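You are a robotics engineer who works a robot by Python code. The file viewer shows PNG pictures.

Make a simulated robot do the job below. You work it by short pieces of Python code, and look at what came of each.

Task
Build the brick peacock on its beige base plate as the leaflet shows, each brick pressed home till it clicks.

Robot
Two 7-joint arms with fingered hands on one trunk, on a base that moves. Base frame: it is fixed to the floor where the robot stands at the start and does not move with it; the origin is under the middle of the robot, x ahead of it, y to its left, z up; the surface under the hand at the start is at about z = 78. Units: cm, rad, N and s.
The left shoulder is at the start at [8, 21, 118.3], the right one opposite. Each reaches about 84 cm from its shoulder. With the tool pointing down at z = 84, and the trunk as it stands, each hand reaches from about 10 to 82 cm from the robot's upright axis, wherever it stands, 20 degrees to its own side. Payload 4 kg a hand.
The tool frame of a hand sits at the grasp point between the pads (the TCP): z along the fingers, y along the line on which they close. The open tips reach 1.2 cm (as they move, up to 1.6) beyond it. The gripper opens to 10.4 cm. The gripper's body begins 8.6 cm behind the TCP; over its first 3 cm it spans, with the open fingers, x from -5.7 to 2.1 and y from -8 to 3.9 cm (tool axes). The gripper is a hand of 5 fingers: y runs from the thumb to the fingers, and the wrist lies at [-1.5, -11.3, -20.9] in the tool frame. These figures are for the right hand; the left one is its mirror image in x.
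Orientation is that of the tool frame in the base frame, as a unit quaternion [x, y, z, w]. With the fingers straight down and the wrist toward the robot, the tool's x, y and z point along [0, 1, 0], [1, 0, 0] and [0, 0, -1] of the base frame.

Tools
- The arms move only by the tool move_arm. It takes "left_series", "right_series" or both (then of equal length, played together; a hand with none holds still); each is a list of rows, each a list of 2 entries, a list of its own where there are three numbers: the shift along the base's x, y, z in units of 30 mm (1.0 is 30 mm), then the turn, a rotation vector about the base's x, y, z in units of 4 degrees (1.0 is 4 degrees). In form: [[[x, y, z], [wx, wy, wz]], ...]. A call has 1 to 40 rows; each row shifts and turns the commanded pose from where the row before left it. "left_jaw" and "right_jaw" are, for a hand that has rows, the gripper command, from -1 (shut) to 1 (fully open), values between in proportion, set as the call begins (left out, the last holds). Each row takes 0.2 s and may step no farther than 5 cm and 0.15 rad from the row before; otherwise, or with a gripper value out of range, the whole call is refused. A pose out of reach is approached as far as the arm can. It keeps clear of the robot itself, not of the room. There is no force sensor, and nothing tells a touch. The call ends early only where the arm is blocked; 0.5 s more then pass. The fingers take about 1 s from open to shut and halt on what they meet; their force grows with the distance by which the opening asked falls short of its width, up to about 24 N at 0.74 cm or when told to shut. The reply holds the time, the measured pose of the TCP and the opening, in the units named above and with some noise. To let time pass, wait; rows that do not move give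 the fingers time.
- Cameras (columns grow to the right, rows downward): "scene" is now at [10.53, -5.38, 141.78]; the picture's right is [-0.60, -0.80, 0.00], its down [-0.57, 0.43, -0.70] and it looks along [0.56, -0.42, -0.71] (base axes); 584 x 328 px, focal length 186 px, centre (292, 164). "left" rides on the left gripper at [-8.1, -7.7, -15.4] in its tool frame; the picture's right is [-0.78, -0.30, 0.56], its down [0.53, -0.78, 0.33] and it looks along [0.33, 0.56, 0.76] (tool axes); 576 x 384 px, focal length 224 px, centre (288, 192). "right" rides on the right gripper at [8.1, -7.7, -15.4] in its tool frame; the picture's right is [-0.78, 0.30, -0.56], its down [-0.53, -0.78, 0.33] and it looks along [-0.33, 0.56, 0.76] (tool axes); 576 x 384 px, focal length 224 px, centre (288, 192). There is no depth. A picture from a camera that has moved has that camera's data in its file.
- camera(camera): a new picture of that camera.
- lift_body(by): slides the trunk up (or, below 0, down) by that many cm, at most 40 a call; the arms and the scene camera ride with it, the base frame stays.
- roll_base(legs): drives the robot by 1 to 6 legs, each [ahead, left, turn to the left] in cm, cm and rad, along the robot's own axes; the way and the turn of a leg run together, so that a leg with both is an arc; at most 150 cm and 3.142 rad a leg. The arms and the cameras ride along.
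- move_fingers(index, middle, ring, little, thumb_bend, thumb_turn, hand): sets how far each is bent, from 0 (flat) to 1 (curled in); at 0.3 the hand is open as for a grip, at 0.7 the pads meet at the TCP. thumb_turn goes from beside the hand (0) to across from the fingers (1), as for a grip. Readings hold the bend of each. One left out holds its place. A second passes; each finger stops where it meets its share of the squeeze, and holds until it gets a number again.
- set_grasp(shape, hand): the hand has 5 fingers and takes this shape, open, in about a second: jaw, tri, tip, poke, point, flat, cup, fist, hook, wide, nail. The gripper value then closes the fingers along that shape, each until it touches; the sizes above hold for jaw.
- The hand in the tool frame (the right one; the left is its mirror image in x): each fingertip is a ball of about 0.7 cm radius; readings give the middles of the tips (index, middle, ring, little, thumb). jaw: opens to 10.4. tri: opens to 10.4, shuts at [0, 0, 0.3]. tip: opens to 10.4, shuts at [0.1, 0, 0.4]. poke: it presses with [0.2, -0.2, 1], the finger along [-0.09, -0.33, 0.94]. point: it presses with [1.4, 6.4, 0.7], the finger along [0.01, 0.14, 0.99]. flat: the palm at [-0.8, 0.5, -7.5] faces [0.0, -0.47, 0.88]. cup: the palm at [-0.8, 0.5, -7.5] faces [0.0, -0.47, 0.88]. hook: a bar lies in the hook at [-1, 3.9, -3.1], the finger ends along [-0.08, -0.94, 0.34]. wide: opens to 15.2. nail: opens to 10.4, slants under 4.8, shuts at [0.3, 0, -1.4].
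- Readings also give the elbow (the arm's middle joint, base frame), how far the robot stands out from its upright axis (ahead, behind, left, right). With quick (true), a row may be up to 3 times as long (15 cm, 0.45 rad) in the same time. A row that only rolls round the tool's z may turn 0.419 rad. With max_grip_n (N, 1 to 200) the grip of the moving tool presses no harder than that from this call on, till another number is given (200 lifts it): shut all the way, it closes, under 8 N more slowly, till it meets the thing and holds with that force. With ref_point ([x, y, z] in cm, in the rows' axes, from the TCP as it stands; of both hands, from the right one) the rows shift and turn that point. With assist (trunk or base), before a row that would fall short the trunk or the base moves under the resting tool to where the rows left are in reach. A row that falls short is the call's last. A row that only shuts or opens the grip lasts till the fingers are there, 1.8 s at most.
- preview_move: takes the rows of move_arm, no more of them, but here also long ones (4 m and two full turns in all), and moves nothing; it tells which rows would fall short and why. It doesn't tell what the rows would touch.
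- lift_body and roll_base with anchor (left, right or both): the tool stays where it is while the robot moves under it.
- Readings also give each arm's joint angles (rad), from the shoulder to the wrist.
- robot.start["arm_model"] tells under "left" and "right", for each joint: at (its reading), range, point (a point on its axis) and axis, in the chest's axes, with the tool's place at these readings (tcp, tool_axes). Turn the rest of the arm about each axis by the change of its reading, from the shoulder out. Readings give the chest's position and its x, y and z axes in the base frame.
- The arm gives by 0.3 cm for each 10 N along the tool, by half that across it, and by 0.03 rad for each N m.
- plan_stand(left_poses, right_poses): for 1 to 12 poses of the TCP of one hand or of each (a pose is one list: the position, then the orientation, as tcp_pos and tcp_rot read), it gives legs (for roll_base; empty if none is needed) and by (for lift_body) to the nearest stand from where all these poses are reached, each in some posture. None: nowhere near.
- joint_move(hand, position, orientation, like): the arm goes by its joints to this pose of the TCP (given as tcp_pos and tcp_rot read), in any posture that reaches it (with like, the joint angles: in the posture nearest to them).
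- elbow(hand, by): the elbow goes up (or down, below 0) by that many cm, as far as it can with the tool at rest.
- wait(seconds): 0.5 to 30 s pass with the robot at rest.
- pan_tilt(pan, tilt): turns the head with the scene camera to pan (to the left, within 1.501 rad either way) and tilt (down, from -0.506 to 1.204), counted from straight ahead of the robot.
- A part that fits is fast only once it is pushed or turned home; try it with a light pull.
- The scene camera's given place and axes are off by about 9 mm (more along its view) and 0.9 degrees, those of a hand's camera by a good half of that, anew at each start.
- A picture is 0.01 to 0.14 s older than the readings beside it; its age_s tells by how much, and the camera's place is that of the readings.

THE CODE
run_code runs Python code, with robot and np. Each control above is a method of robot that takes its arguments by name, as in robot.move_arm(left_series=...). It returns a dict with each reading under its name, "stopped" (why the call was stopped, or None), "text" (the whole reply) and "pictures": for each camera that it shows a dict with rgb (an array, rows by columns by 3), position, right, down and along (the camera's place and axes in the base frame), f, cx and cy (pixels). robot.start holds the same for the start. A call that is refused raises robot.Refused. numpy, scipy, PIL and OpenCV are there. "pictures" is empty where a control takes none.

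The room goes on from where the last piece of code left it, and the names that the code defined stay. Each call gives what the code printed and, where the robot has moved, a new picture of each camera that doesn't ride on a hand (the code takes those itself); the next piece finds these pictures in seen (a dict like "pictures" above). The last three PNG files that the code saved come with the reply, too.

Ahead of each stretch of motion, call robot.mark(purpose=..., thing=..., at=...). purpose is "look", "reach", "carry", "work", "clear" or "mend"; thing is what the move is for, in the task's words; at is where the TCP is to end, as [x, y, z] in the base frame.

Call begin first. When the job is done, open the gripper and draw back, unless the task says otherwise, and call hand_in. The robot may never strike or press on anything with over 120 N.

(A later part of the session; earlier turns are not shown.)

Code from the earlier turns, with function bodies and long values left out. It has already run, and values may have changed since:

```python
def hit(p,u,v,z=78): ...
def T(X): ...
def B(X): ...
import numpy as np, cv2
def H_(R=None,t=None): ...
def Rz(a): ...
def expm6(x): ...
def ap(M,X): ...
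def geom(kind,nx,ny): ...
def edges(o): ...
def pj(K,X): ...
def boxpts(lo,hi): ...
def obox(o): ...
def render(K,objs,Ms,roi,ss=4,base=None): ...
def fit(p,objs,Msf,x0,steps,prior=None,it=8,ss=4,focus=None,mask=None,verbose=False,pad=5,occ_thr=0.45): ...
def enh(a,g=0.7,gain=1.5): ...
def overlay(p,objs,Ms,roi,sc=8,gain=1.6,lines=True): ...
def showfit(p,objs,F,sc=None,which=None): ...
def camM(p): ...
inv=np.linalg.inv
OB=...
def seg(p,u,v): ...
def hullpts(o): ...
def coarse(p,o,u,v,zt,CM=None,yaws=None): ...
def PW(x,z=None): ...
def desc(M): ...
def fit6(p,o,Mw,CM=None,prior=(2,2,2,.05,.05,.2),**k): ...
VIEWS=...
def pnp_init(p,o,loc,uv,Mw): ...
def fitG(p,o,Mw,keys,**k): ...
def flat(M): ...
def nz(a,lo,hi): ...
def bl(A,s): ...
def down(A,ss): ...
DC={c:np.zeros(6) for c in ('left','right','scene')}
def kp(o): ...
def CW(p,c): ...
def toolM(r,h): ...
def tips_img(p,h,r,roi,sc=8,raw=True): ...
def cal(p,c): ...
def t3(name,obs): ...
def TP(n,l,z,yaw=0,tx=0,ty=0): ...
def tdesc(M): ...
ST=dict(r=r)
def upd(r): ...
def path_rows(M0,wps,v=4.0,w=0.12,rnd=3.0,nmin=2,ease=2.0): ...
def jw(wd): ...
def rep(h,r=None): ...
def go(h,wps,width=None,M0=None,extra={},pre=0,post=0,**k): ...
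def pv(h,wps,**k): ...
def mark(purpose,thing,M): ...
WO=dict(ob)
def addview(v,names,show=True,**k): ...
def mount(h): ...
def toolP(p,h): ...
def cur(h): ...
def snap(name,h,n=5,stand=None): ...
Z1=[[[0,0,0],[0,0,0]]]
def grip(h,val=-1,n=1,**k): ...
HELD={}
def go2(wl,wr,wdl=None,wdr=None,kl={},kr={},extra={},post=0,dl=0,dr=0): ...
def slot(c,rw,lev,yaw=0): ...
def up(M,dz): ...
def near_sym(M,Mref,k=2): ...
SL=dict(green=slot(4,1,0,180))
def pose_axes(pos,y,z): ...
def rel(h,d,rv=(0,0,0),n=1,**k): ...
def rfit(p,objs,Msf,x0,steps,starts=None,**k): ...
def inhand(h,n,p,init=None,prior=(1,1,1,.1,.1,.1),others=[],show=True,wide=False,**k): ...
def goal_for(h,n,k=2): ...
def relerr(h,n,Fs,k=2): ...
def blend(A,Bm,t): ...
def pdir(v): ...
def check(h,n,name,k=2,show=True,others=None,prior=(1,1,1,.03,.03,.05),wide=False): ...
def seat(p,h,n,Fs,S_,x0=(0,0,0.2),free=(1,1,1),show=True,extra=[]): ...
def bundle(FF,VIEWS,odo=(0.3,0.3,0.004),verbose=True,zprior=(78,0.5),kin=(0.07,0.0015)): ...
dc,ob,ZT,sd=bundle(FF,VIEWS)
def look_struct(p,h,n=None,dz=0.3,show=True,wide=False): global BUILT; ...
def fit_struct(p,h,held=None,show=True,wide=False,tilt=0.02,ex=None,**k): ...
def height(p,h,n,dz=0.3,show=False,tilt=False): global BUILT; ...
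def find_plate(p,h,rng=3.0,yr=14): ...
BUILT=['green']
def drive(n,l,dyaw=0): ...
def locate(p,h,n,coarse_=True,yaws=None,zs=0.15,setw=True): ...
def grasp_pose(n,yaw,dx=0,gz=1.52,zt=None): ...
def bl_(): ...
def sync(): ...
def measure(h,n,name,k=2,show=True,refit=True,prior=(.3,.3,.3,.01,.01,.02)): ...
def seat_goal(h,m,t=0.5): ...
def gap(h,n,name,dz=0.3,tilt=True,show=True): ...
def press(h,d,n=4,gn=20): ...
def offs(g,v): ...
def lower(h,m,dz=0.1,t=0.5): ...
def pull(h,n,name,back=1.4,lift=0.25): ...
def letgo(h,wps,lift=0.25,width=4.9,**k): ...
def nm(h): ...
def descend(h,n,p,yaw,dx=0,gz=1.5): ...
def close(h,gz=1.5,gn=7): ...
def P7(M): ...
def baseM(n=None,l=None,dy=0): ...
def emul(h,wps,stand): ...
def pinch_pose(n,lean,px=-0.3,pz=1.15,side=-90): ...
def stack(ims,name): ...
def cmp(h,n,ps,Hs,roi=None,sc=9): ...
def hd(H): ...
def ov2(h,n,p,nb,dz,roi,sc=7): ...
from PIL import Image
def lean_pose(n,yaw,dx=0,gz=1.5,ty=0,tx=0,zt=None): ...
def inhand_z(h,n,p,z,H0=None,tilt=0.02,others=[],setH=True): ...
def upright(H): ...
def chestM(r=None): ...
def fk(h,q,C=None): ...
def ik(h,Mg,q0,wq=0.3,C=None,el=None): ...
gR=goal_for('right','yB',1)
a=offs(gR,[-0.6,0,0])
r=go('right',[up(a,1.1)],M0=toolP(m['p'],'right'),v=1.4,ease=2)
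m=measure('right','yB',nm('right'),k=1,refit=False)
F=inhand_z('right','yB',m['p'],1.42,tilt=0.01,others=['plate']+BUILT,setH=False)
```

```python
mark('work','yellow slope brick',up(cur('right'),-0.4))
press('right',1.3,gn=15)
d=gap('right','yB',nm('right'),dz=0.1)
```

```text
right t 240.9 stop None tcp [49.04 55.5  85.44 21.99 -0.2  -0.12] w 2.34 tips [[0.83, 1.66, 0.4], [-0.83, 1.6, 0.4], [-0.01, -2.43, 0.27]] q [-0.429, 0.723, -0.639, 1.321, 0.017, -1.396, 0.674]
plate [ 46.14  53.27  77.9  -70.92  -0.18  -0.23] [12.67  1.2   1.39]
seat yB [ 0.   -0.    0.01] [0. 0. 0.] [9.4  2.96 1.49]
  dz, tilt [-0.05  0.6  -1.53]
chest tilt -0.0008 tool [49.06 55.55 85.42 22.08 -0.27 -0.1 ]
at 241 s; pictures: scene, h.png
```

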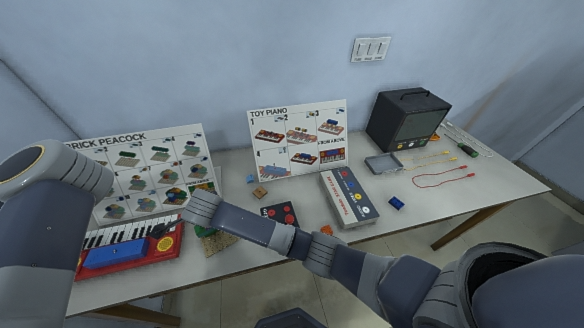

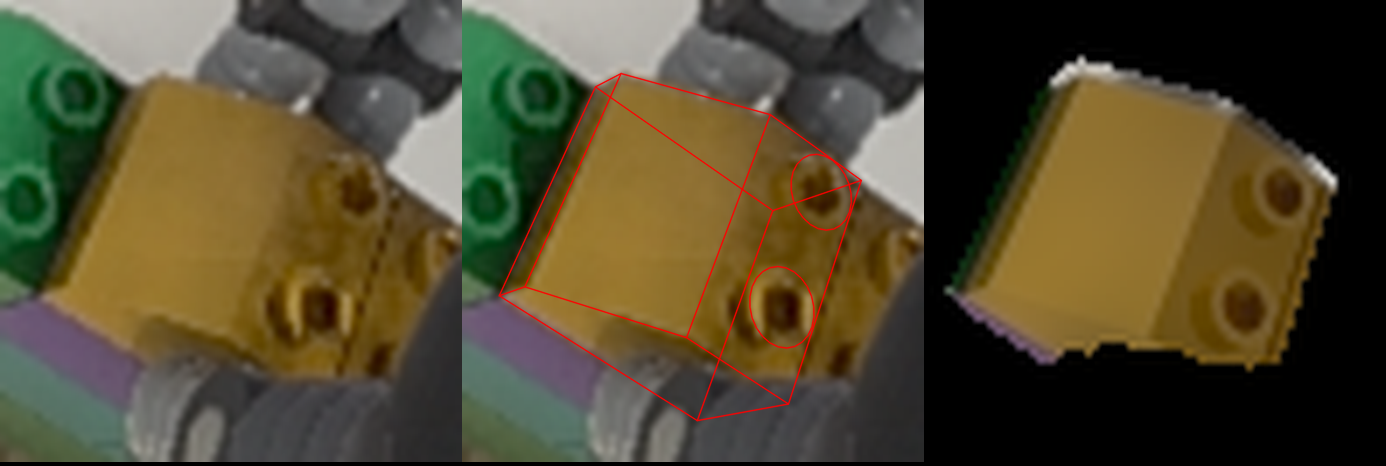

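```python
d=pull('right','yB',nm('right'),back=1.05,lift=0.25)
p=VIEWS[list(VIEWS)[-1]][0]
Image.fromarray(enh(p['rgb'])[0:200,140:420].astype(np.uint8) if False else np.clip(p['rgb'][0:200,140:420]*1.6,0,255).astype(np.uint8)).resize((1680,1200),Image.LANCZOS).save('a.png')
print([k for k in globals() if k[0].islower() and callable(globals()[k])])
```

```text
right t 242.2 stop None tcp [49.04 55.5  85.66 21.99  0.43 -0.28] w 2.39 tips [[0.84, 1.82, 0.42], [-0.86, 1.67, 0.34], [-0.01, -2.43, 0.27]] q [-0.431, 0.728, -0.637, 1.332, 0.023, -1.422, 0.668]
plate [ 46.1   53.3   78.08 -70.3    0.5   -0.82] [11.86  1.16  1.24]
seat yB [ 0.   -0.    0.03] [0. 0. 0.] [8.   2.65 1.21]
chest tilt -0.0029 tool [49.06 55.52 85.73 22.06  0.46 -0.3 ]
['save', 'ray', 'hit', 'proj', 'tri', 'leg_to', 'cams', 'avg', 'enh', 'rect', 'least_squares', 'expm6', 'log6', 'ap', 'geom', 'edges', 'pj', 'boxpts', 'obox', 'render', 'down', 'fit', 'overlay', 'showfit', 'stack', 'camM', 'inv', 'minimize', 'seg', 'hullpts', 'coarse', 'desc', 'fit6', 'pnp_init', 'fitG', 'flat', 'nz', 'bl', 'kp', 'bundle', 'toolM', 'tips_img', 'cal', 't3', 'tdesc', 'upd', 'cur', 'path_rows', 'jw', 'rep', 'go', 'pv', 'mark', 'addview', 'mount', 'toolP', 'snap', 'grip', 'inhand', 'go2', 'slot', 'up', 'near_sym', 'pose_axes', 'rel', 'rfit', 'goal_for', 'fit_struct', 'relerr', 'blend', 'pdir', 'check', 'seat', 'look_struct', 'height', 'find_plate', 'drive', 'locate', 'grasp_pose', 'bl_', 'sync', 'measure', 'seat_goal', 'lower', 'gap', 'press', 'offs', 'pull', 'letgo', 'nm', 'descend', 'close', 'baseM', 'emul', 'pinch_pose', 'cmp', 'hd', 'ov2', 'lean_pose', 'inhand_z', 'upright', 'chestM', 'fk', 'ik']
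at 242 s; pictures: scene, a.png
```

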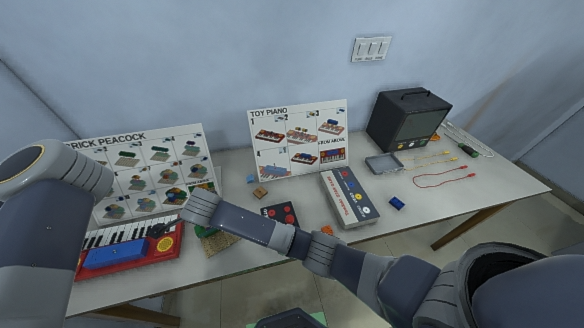

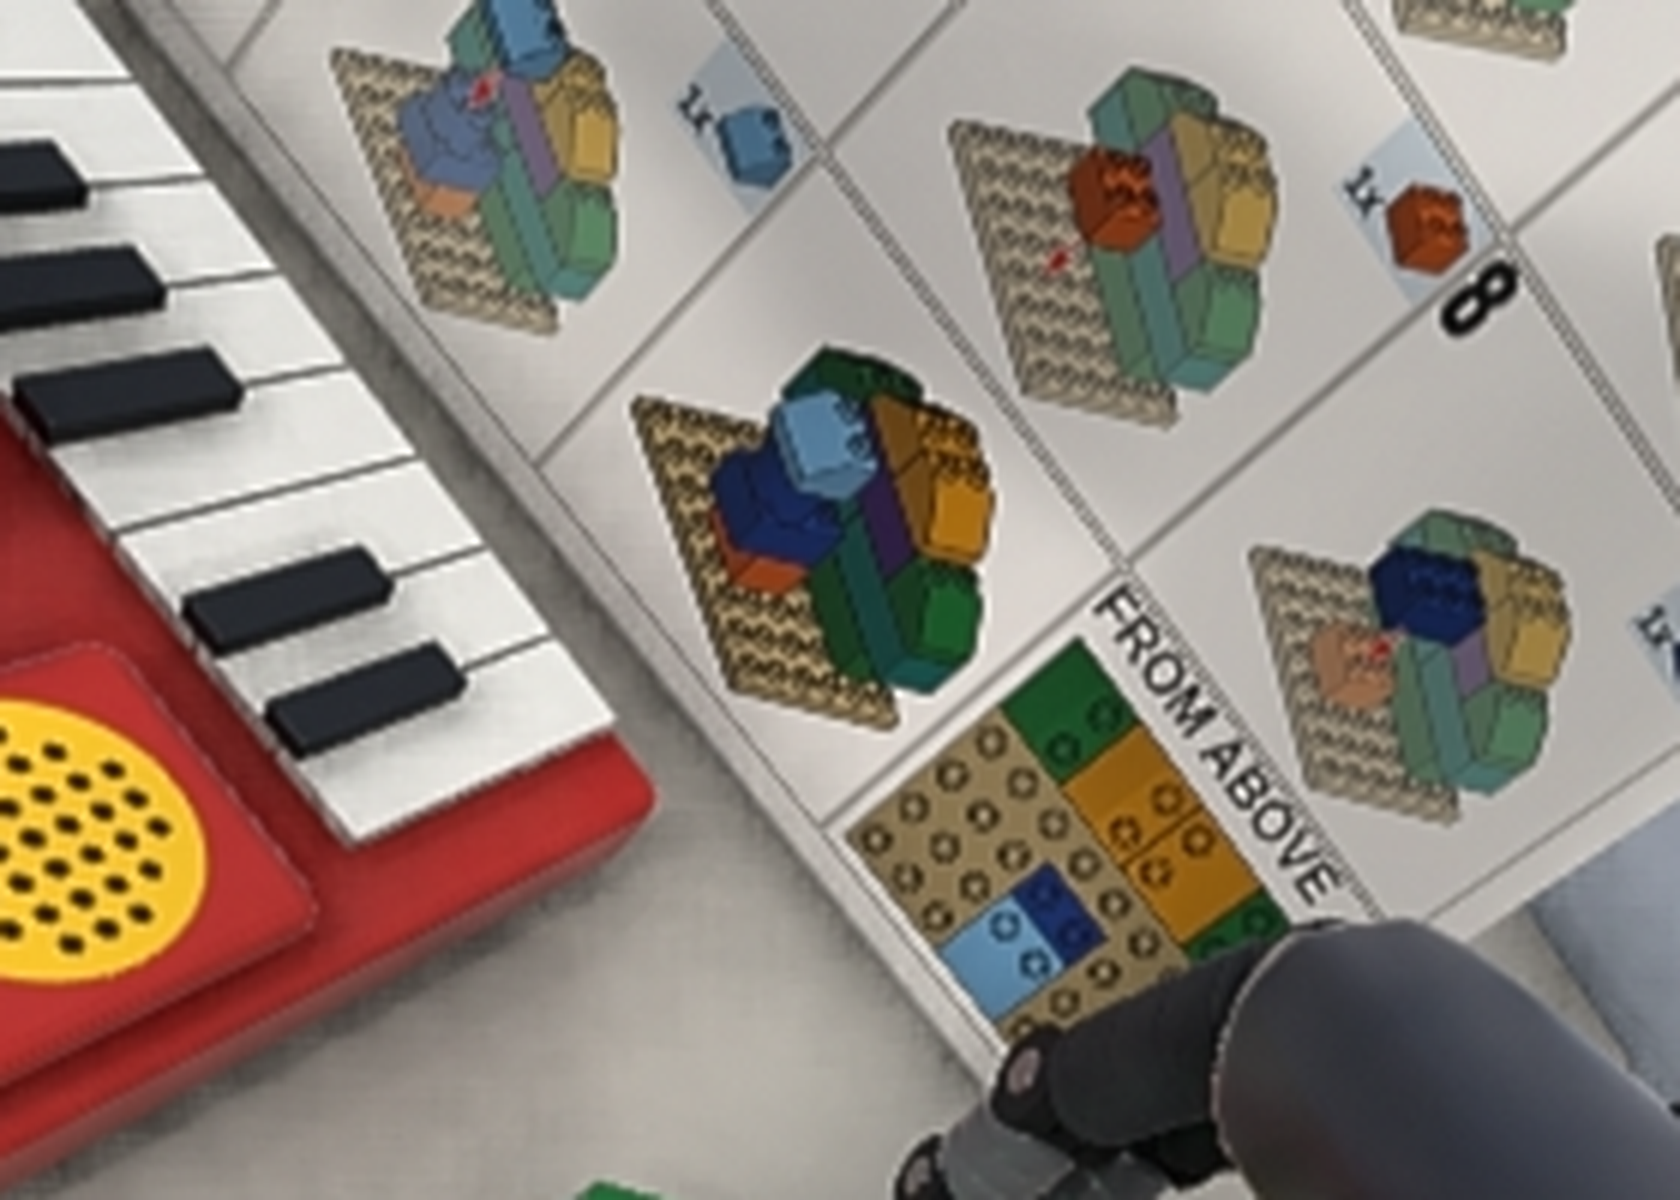

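```python
BUILT.append('yB');WO['plate']=flat(WO['plate']);WO['plate'][2,3]=ZT;sync()
gO=pinch_pose('orange',-25,px=0,pz=1.3,side=0);print(tdesc(gO))
Hh=inv(gO)@WO['orange'];gP=min([WO['plate']@SL['orange']@H_(Rz(90*i))@inv(Hh) for i in range(4)],key=lambda M:abs(tdesc(M)[3]-110));print(tdesc(gP))
c0=up(cur('right'),-0.2)
wps=[up(c0,5.5),TP(45,44,95,45,0,-8),TP(40,26,95,85,0,-22),up(gO,11),up(gO,6)]
pv('right',wps+[gO]);pv('right',[up(c0,5.5),up(gP,12),gP,up(gP,-1.5)])
q=ST['r']['right_joint angles']
for M in wps+[gO,up(gO,14),up(gP,14),gP]:
    q,e,el,w=ik('right',M,q);print(np.round(q,2),round(e,2),el,w,T(ap(M,[[8.1,-7.7,-15.4]])[0]))
```

```text
[ 38.26  17.38  79.49  96.85   0.   -25.  ]
[ 44.43  52.76  80.09 109.7    0.   -25.  ]
every row is in reach
right fingertips at the last pose, as now bent (base frame): [[38.4, -16.7, 78.7], [39.5, -17.9, 79.5], [37.0, -18.4, 86.4], [37.6, -19.1, 87.4], [36.1, -20.3, 79.2]]
every row is in reach
right fingertips at the last pose, as now bent (base frame): [[69.2, 1.2, 77.8], [70.5, 0.4, 78.6], [68.2, -0.7, 85.5], [68.9, -1.3, 86.5], [67.7, -2.8, 78.3]]
[-0.45  0.83 -0.61  1.37  0.07 -1.55  0.65] 0.0 [29.06 26.19 96.81] [ 39.21  50.04 112.06] [ 38.97  60.26 106.45]
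[-0.11  0.66 -0.65  1.87  0.27 -1.73  0.09] 0.0 [26.94 18.85 93.71] [ 35.96  36.99 115.93] [ 32.37  45.74 109.12]
[ 0.46  0.34 -0.37  2.21  0.84 -1.96 -1.13] 0.01 [16.76 13.81 89.43] [ 32.58  15.27 114.97] [ 26.1   19.49 106.24]
[ 1.14  0.28 -0.7   2.07  1.1  -2.01 -1.65] 0.01 [11.45 11.18 89.14] [ 32.18   5.22 110.1 ] [ 25.43   8.08 101.03]
[ 1.19  0.13 -0.71  2.    0.94 -1.96 -1.88] 0.0 [ 9.35 15.46 88.41] [ 32.18   5.22 105.1 ] [25.43  8.08 96.03]
[ 1.21 -0.01 -0.68  1.88  0.79 -1.88 -2.11] 0.0 [ 7.88 19.32 88.38] [32.18  5.22 99.1 ] [25.43  8.08 90.03]
[ 1.14  0.4  -0.71  2.1   1.22 -2.01 -1.51] 0.01 [12.89  8.05 90.18] [ 32.17   5.22 113.09] [ 25.43   8.08 104.03]
[-0.02  0.81 -0.84  1.62  0.91 -1.39 -0.94] 0.01 [30.6  17.09 96.72] [ 41.2   39.54 113.69] [ 33.99  40.84 104.63]
[ 0.04  0.55 -0.94  1.44  0.81 -1.09 -1.2 ] 0.0 [24.21 15.93 92.09] [41.2  39.55 99.7 ] [33.99 40.84 90.63]
at 242 s; pictures: scene
```

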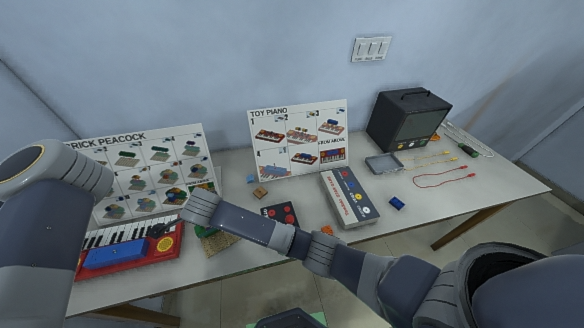

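```python
mark('reach','orange brick',gO)
r=letgo('right',[up(c0,5.5),TP(47,44,94,40,0,-6),TP(44,28,93.5,75,0,-18),up(gO,10.5),up(gO,6.5)],lift=0.2,v=3.6,rnd=3)
r=upd(robot.set_grasp(shape='tip',hand='right'));rep('right');print('elbow',T(r['right_elbow']))
pr=snap(nm('right'),'right');F=locate(pr,'right','orange',True)
Image.fromarray(pr['rgb'].astype(np.uint8)).resize((1152,768),Image.LANCZOS).save('a.png')
stack([F['im']],'b.png')
```

```text
right t 247.0 stop None tcp [ 38.27  17.19  86.02  96.73   0.01 -25.14] w 4.91 tips [[0.92, 3.1, 0.43], [-0.9, 3.18, 0.46], [-0.01, -3.31, 0.28]] q [1.031, 0.122, -0.534, 2.009, 0.932, -1.993, -1.878]
right t 247.9 stop None tcp [ 38.26  17.19  86.07  96.71   0.11 -25.18] w 9.77 tips [[0.07, 5.87, 0.2], [-0.94, -0.45, -4.5], [0.01, -5.94, 0.24]] q [1.03, 0.124, -0.534, 2.011, 0.93, -1.993, -1.874]
elbow [ 9.71 15.57 88.62]
orange right [38.56 17.5  77.87 96.9 ] [8.2  2.24 2.19]
at 249 s; pictures: scene, a.png, b.png
```

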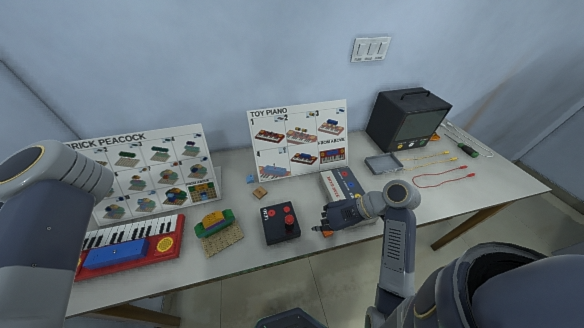

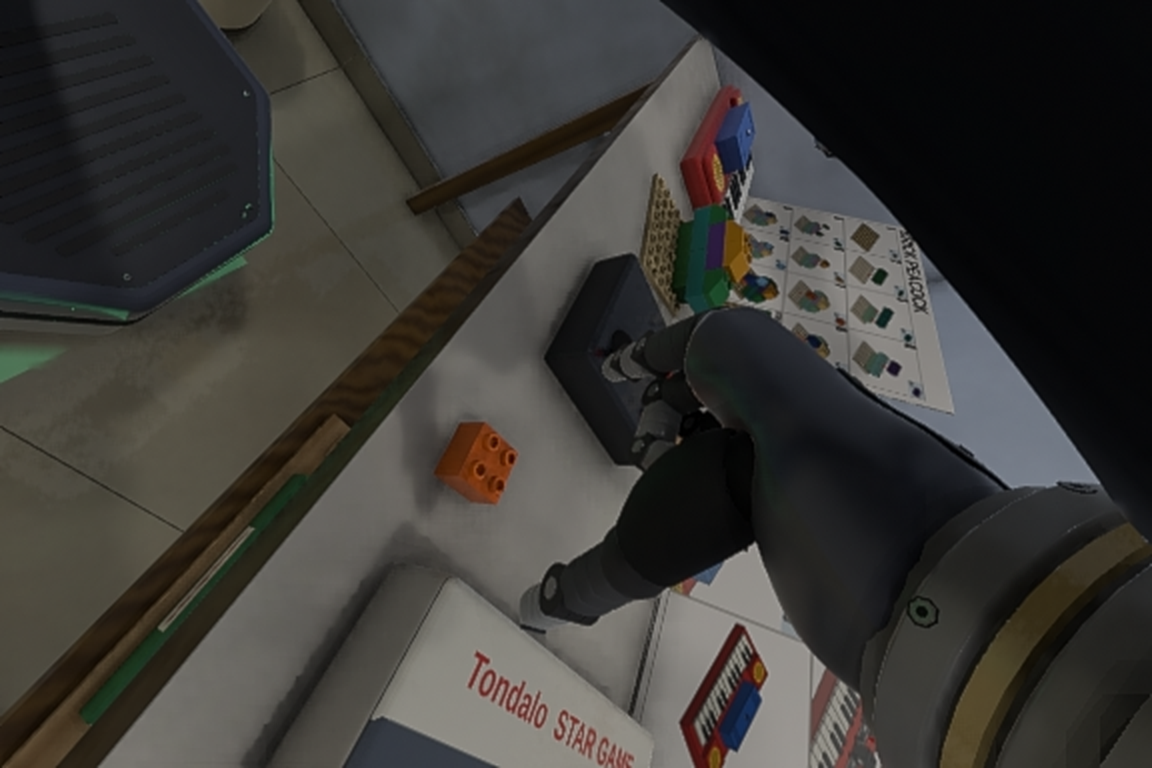

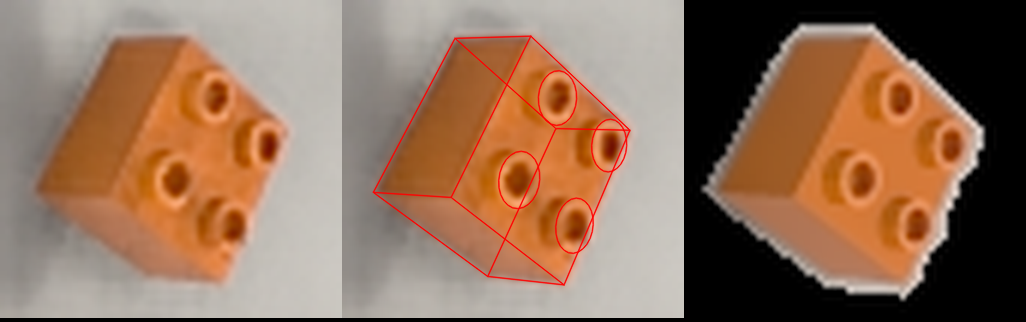

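```python
pc=cal(pr,'right')
print('bottom',T(hit(pc,396/2,566/2,ZT)))
for z in (80.5,81,81.5,82): print(z,T(hit(pc,449/2,576/2,z)),T(hit(pc,652/2,738/2,z)))
gO=pinch_pose('orange',-25,px=0,pz=1.3,side=0)
for P in ([0,-3.0,0.3],[0,-4.2,-1.5],[0,-5.0,-3.3],[0,-5.5,-6],[-1,-6,-9],[-5.8,-5,-9],[-5.7,-8,-11]): print(P,T(ap(gO,[P])[0]))
```

```text
bottom [38.33 11.42 77.88]
80.5 [39.15 11.8  80.5 ] [66.33 11.8  80.5 ]
81 [38.7  11.66 81.  ] [65.04 11.67 81.  ]
81.5 [38.24 11.53 81.5 ] [63.75 11.53 81.5 ]
82 [37.79 11.39 82.  ] [62.47 11.4  82.  ]
[0, -3.0, 0.3] [38.9  14.57 79.22]
[0, -4.2, -1.5] [38.29 13.29 80.85]
[0, -5.0, -3.3] [37.63 12.4  82.48]
[0, -5.5, -6] [36.56 11.77 84.93]
[-1, -6, -9] [36.26 11.23 88.07]
[-5.8, -5, -9] [40.45 12.75 90.1 ]
[-5.7, -8, -11] [39.89  9.66 91.87]
at 249 s; pictures: none, as the robot has not moved
```

```python
r=go('right',[up(gO,2.4),gO],M0=toolP(pr,'right'),width=4.6,v=1.3,rnd=.6,pre=1,ease=2.5)
p=snap(nm('right'),'right');F=locate(p,'right','orange',False,zs=0.03);HELD['right']=inv(toolP(p,'right'))@F['W']
print('pads line in brick frame',ap(inv(HELD['right']),[[0,0,0.35]]))
Image.fromarray(p['rgb'].astype(np.uint8)).resize((1152,768),Image.LANCZOS).save('a.png')
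stack([F['im']],'b.png')
```

```text
right t 253.9 stop None tcp [ 38.62  17.44  79.45  96.71   0.09 -24.93] w 4.63 tips [[0.07, 2.96, 0.42], [-0.98, -0.37, -4.71], [-0.03, -3.09, 0.25]] q [1.035, -0.007, -0.52, 1.873, 0.794, -1.862, -2.108]
orange right [38.75 17.6  77.74 96.7 ] [9.83 2.57 2.42]
pads line in brick frame [[-0.03  0.13  1.4 ]]
at 254 s; pictures: scene, a.png, b.png
```

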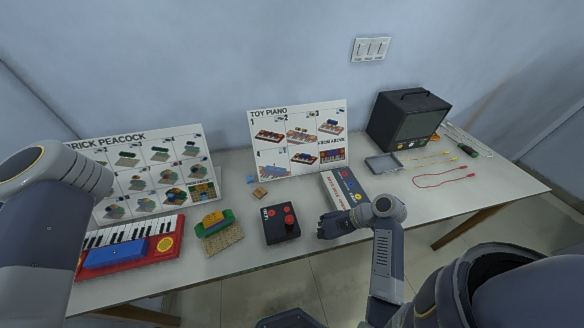

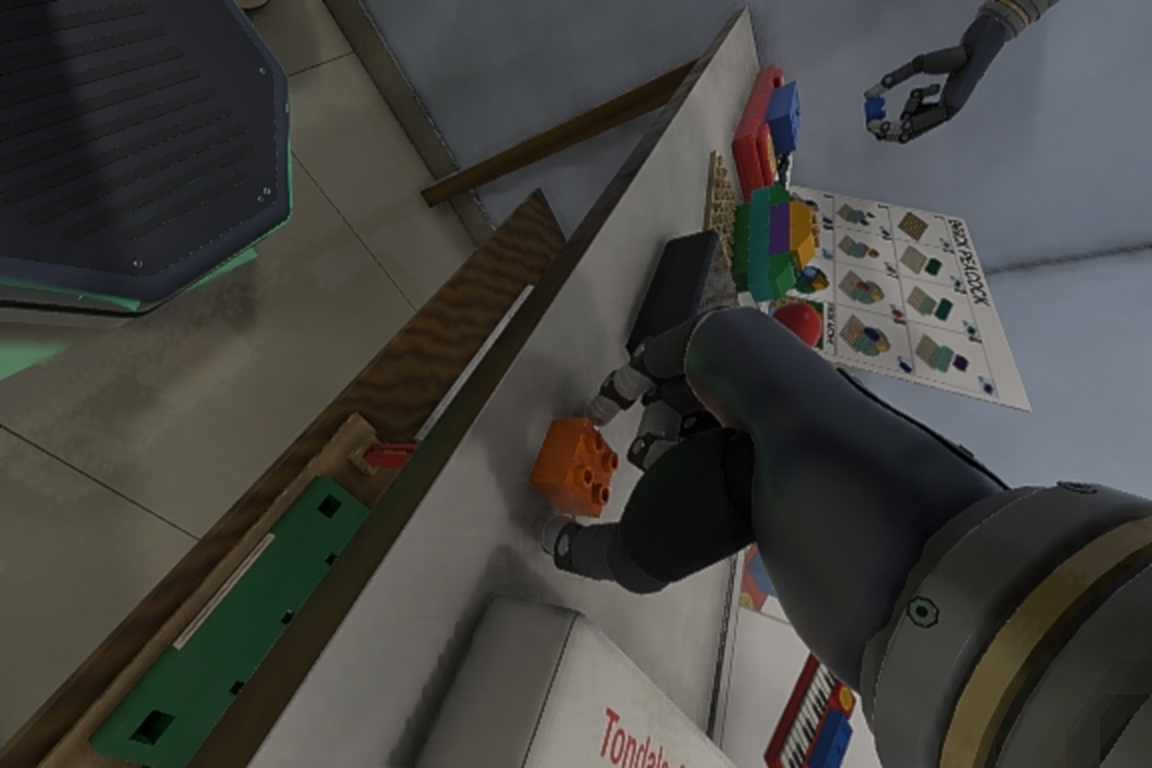

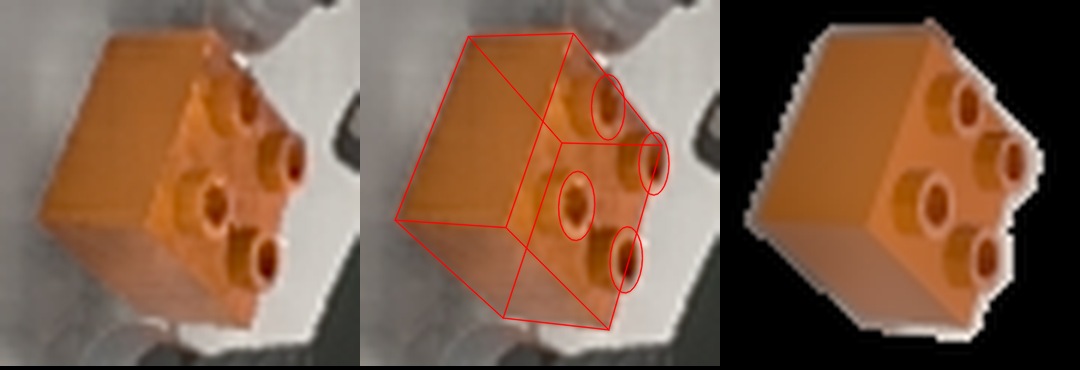

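```python
r=upd(robot.move_arm(right_series=Z1*6,right_jaw=-1,max_grip_n=7));rep('right')
mark('carry','orange brick',up(cur('right'),4))
rel('right',[0,0,4.0],n=3)
p=snap(nm('right'),'right');H0=HELD['right'].copy();F=inhand('right','orange',p,wide=True)
print('pads line in brick frame',ap(inv(HELD['right']),[[0,0,0.35]]))
Image.fromarray(p['rgb'].astype(np.uint8)).resize((1152,768),Image.LANCZOS).save('a.png')
```

```text
right t 255.9 stop None tcp [ 38.63  17.45  79.48  96.84   0.18 -25.06] w 2.78 tips [[0.06, 2.04, 0.4], [-0.95, -0.34, -5.55], [-0.04, -2.16, 0.3]] q [1.035, -0.007, -0.52, 1.873, 0.794, -1.862, -2.107]
right t 257.0 stop None tcp [ 38.62  17.59  83.43  96.84   0.18 -25.06] w 2.78 tips [[0.06, 2.04, 0.4], [-0.91, -0.21, -5.83], [0.09, -2.22, 0.29]] q [1.012, 0.065, -0.52, 1.96, 0.866, -1.937, -1.967]
in hand [0.57 0.14 1.59] ypr [ 0.18 -1.14 25.76] world [38.79 17.74 81.77 97.34 -0.75  0.75] [11.39  3.52  3.13]
pads line in brick frame [[-0.12  0.03  1.36]]
at 257 s; pictures: scene, h.png, a.png
```

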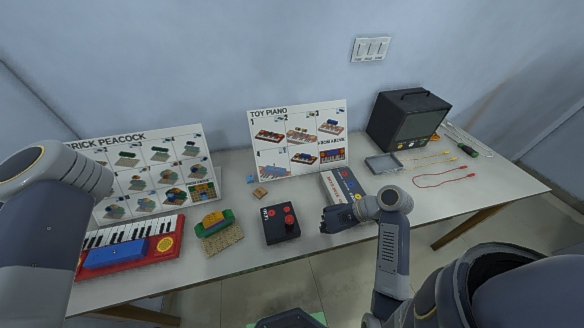

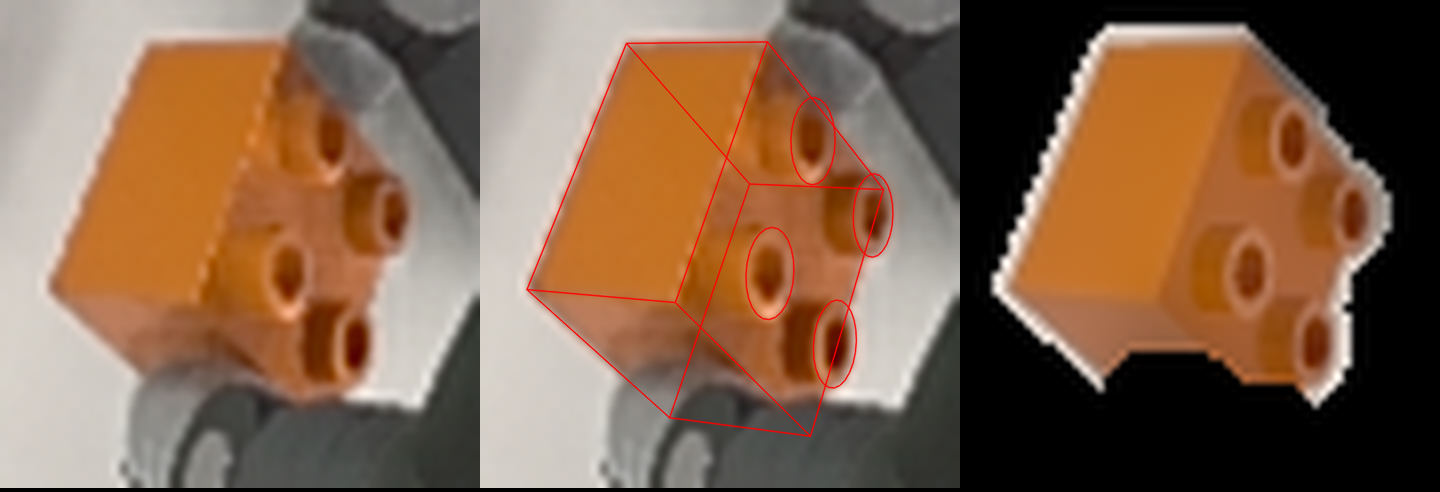

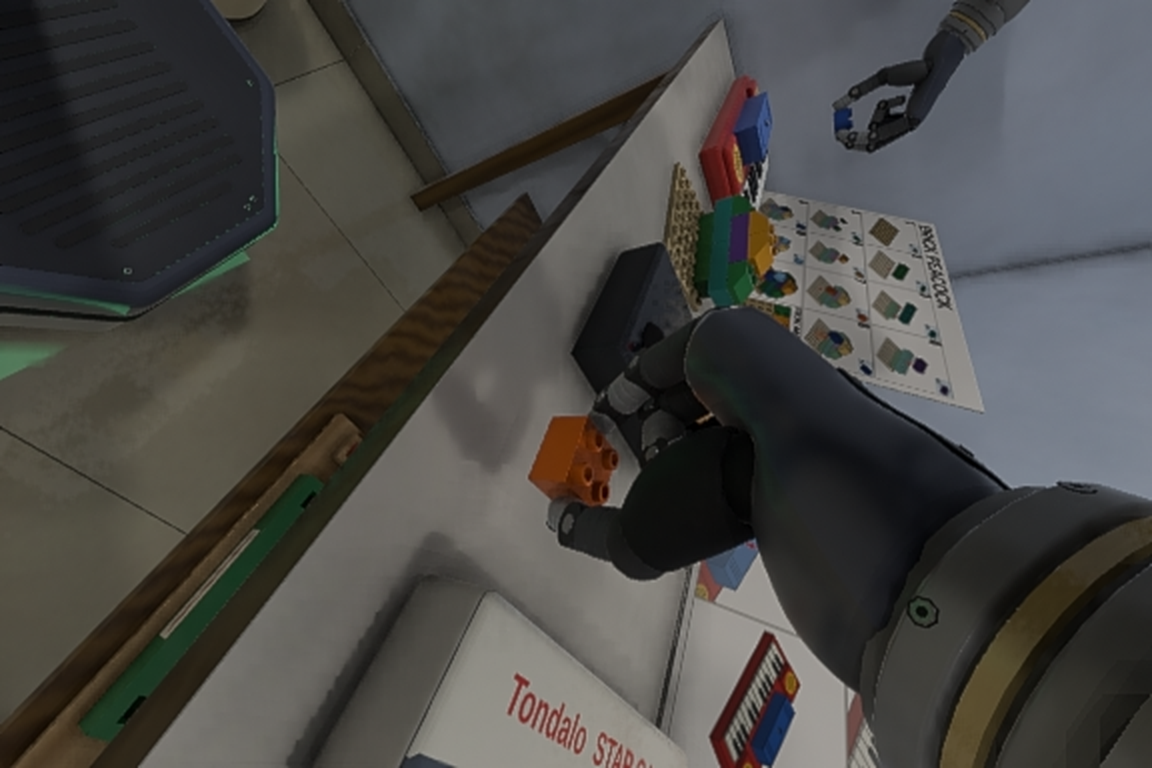

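```python
F=inhand_z('right','orange',p,1.43,tilt=0.01)
print('pads line in brick frame',ap(inv(HELD['right']),[[0,0,0.35]]))
ST['yawpref']=110;gP=goal_for('right','orange',4);print(tdesc(gP))
mark('carry','orange brick',gP)
wps=[TP(41,19,90.5,98,0,-25),TP(43.5,28,94,102,0,-25),TP(42.5,44,93,107,0,-25),up(offs(gP,[0,-1.6,0]),8),up(offs(gP,[0,-0.5,0]),3.2)]
r=go('right',wps,v=3.3,rnd=3,ease=3)
print('elbow',T(r['right_elbow']))
m=measure('right','orange',nm('right'),k=4)
Image.fromarray(m['p']['rgb'].astype(np.uint8)).resize((1152,768),Image.LANCZOS).save('a.png')
```

```text
in hand [0.65 0.05 1.43] ypr [-0.06 -0.7  26.25] [11.74  3.57  3.12]
pads line in brick frame [[-0.04 -0.11  1.26]]
[ 44.56  52.71  80.05 109.45   0.66 -26.25]
right t 261.0 stop None tcp [ 43.91  52.51  83.17 109.67   0.64 -26.06] w 2.8 tips [[0.06, 2.04, 0.4], [-0.91, -0.21, -5.83], [0.09, -2.22, 0.29]] q [0.044, 0.557, -0.925, 1.543, 0.773, -1.168, -1.136]
elbow [24.28 15.83 92.52]
plate [ 46.04  53.29  78.03 -70.29   0.     0.19] [12.38  1.19  1.16]
brick off its slot (plate axes: right, back, up; deg): [-0.13 -0.67  2.98 -0.4   0.17  0.16]
in hand [0.63 0.05 1.44] ypr [-0.11 -0.7  25.75] world [ 43.87  52.65  81.6  109.82  -0.19  -0.29] [9.34 2.25 2.26]
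brick off its slot (plate axes: right, back, up; deg): [-0.12 -0.65  2.98  0.1   0.19  0.11]
at 261 s; pictures: scene, f.png, a.png
```

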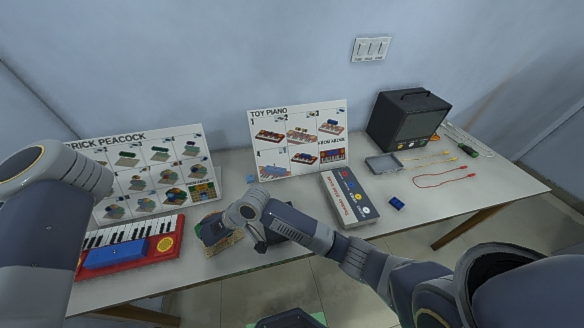

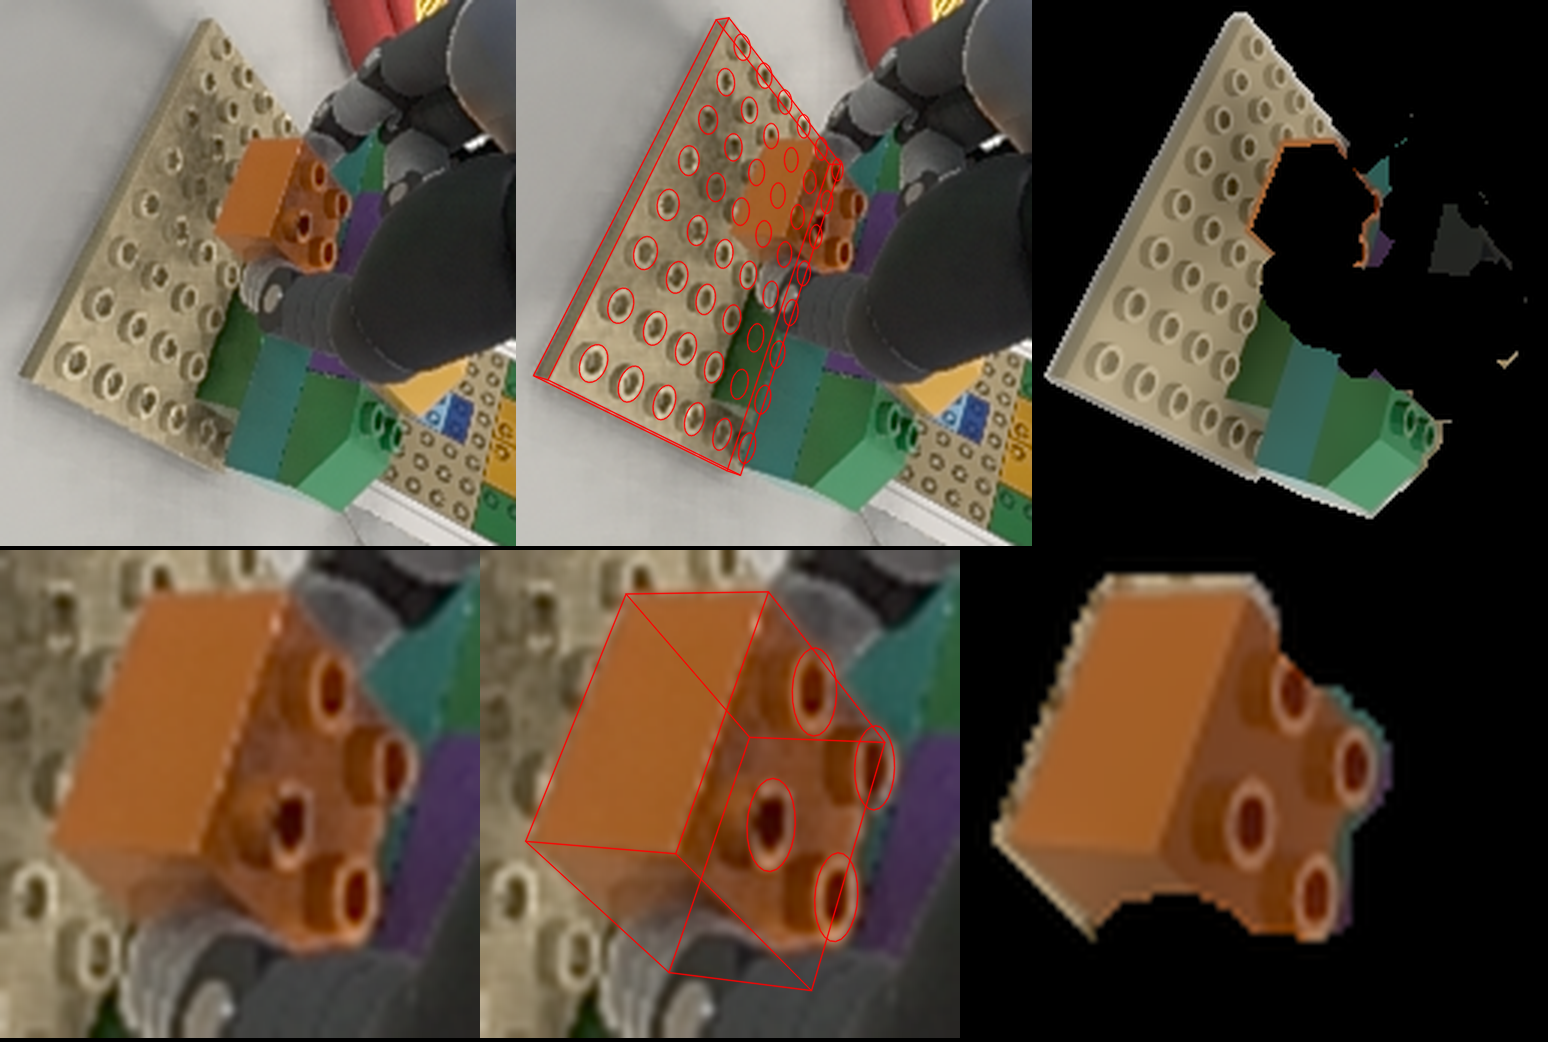

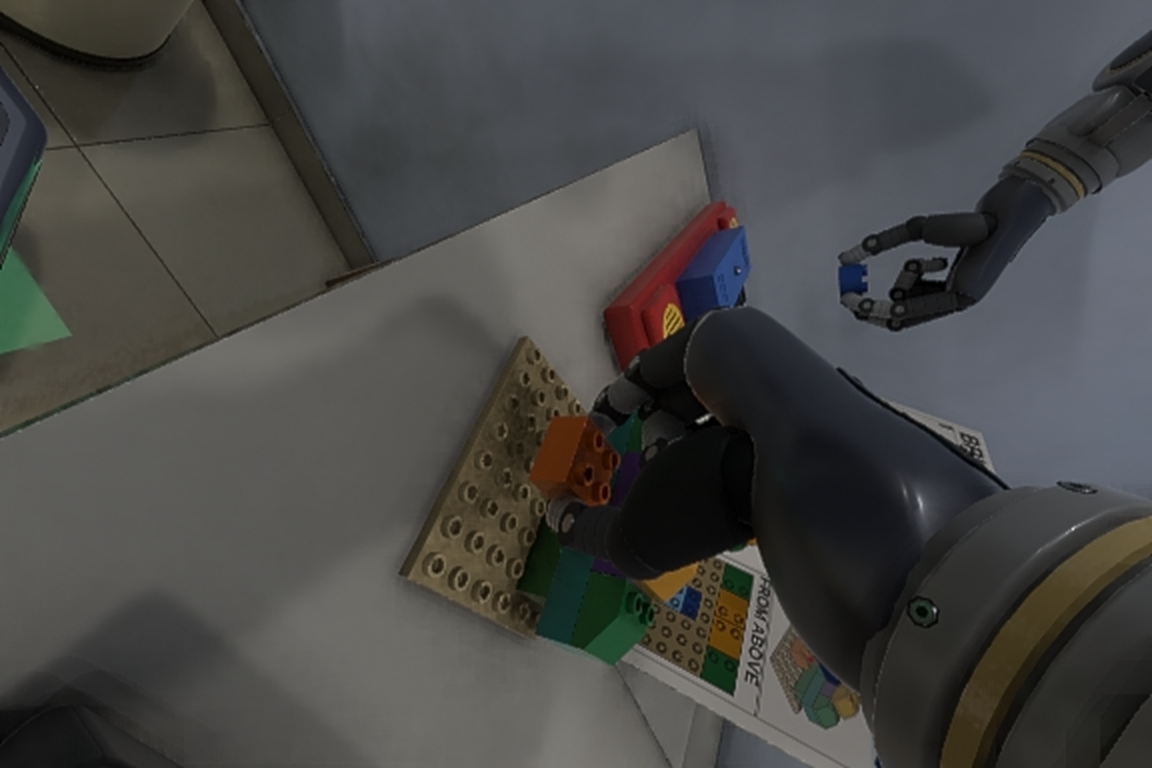

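```python
pl=snap(nm('left'),'left')
K=(pl['f'],pl['cx'],pl['cy']);u,v=pj(K,ap(inv(CW(pl,'left'))@WO['plate'],[[0,0,4]]))[0];print(u,v)
Image.fromarray(np.clip(pl['rgb']*1.5,0,255).astype(np.uint8)).resize((1152,768),Image.LANCZOS).save('a.png')
tips=np.array(ST['r']['right_fingertips']);g=seat_goal('right',m,0.5)
print(ap(inv(WO['plate'])@g,tips))
```

```text
639.3854209615977 -34.78665517467573
[[-2.   -1.52  1.76]
 [ 0.17 -3.39  7.81]
 [ 0.5  -2.29  9.13]
 [ 0.53 -1.37 10.03]
 [ 2.25 -1.62  1.9 ]]
at 261 s; pictures: a.png
```

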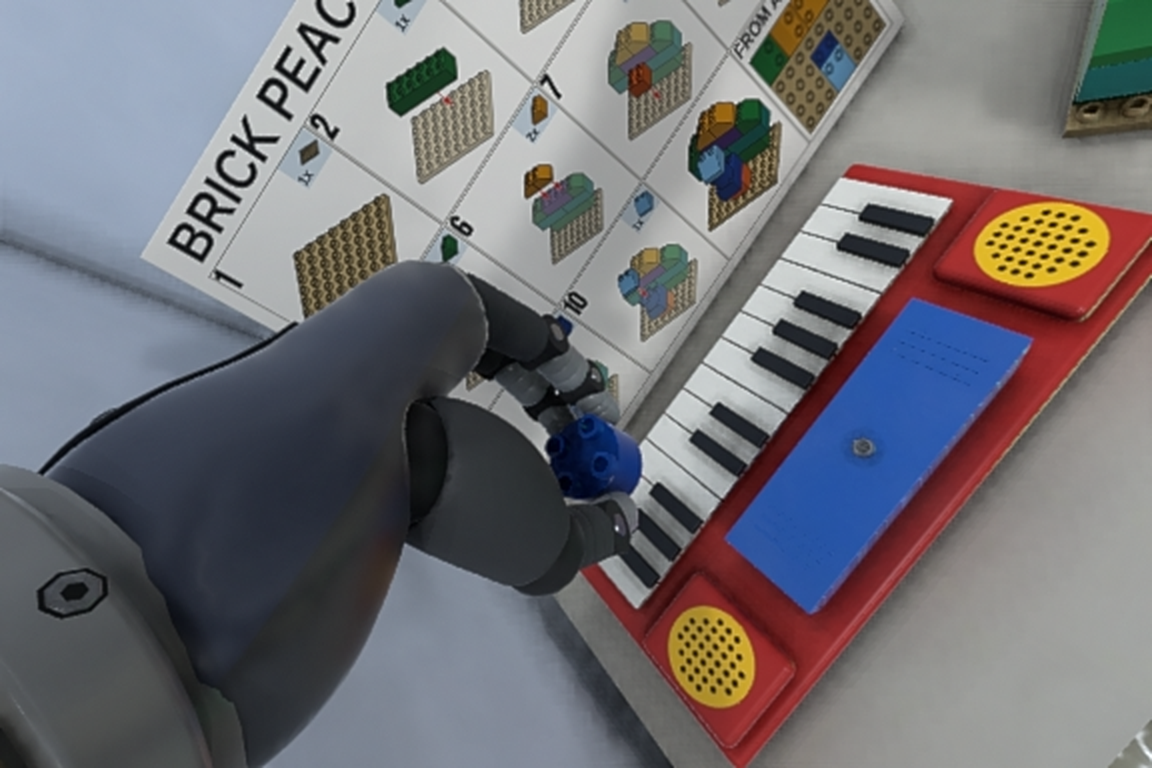

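```python
m['Fs']['W']=H_(None,B([0.04,0.04,0])+[0,0,-0.06])@m['Fs']['W']
SL['orange']=m['S']
g=seat_goal('right',m,0.5);M0=toolP(m['p'],'right')
a=path_rows(M0,[up(g,0.9)],v=0.9,ease=1.5,w=0.05)+Z1+path_rows(up(g,0.9),[up(g,0.18)],v=0.4,ease=1.0)
r=upd(robot.move_arm(right_series=a));rep('right')
d=gap('right','orange',nm('right'),dz=0.3)
m2=measure('right','orange',nm('right'),k=4)
```

```text
right t 262.9 stop None tcp [ 44.68  52.88  80.42 109.46   0.42 -26.26] w 2.9 tips [[0.06, 2.04, 0.4], [-0.91, -0.21, -5.83], [-0.03, -2.13, 0.24]] q [0.037, 0.536, -0.929, 1.459, 0.784, -1.093, -1.203]
plate [ 46.23  53.2   77.96 -70.26   0.09   0.51] [13.86  1.51  1.14]
seat orange [0.   0.   0.43] [0. 0. 0.] [7.85 1.85 1.86]
  dz, tilt [0.39 1.07 0.92]
chest tilt -0.0027 tool [ 44.79  52.71  80.36 109.56   0.45 -26.23]
plate [ 46.23  53.19  77.96 -70.26   0.06   0.47] [14.5   1.61  1.35]
brick off its slot (plate axes: right, back, up; deg): [-0.07  0.15  0.24 -0.24  0.16  0.05]
in hand [ 0.65 -0.    1.31] ypr [ 0.97  0.33 26.2 ] world [ 44.79  52.7   78.89 110.28   1.17  -0.02] [7.87 1.84 1.79]
brick off its slot (plate axes: right, back, up; deg): [-0.02  0.09  0.35 -0.44 -1.23  0.55]
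at 263 s; pictures: scene, h.png, f.png
```

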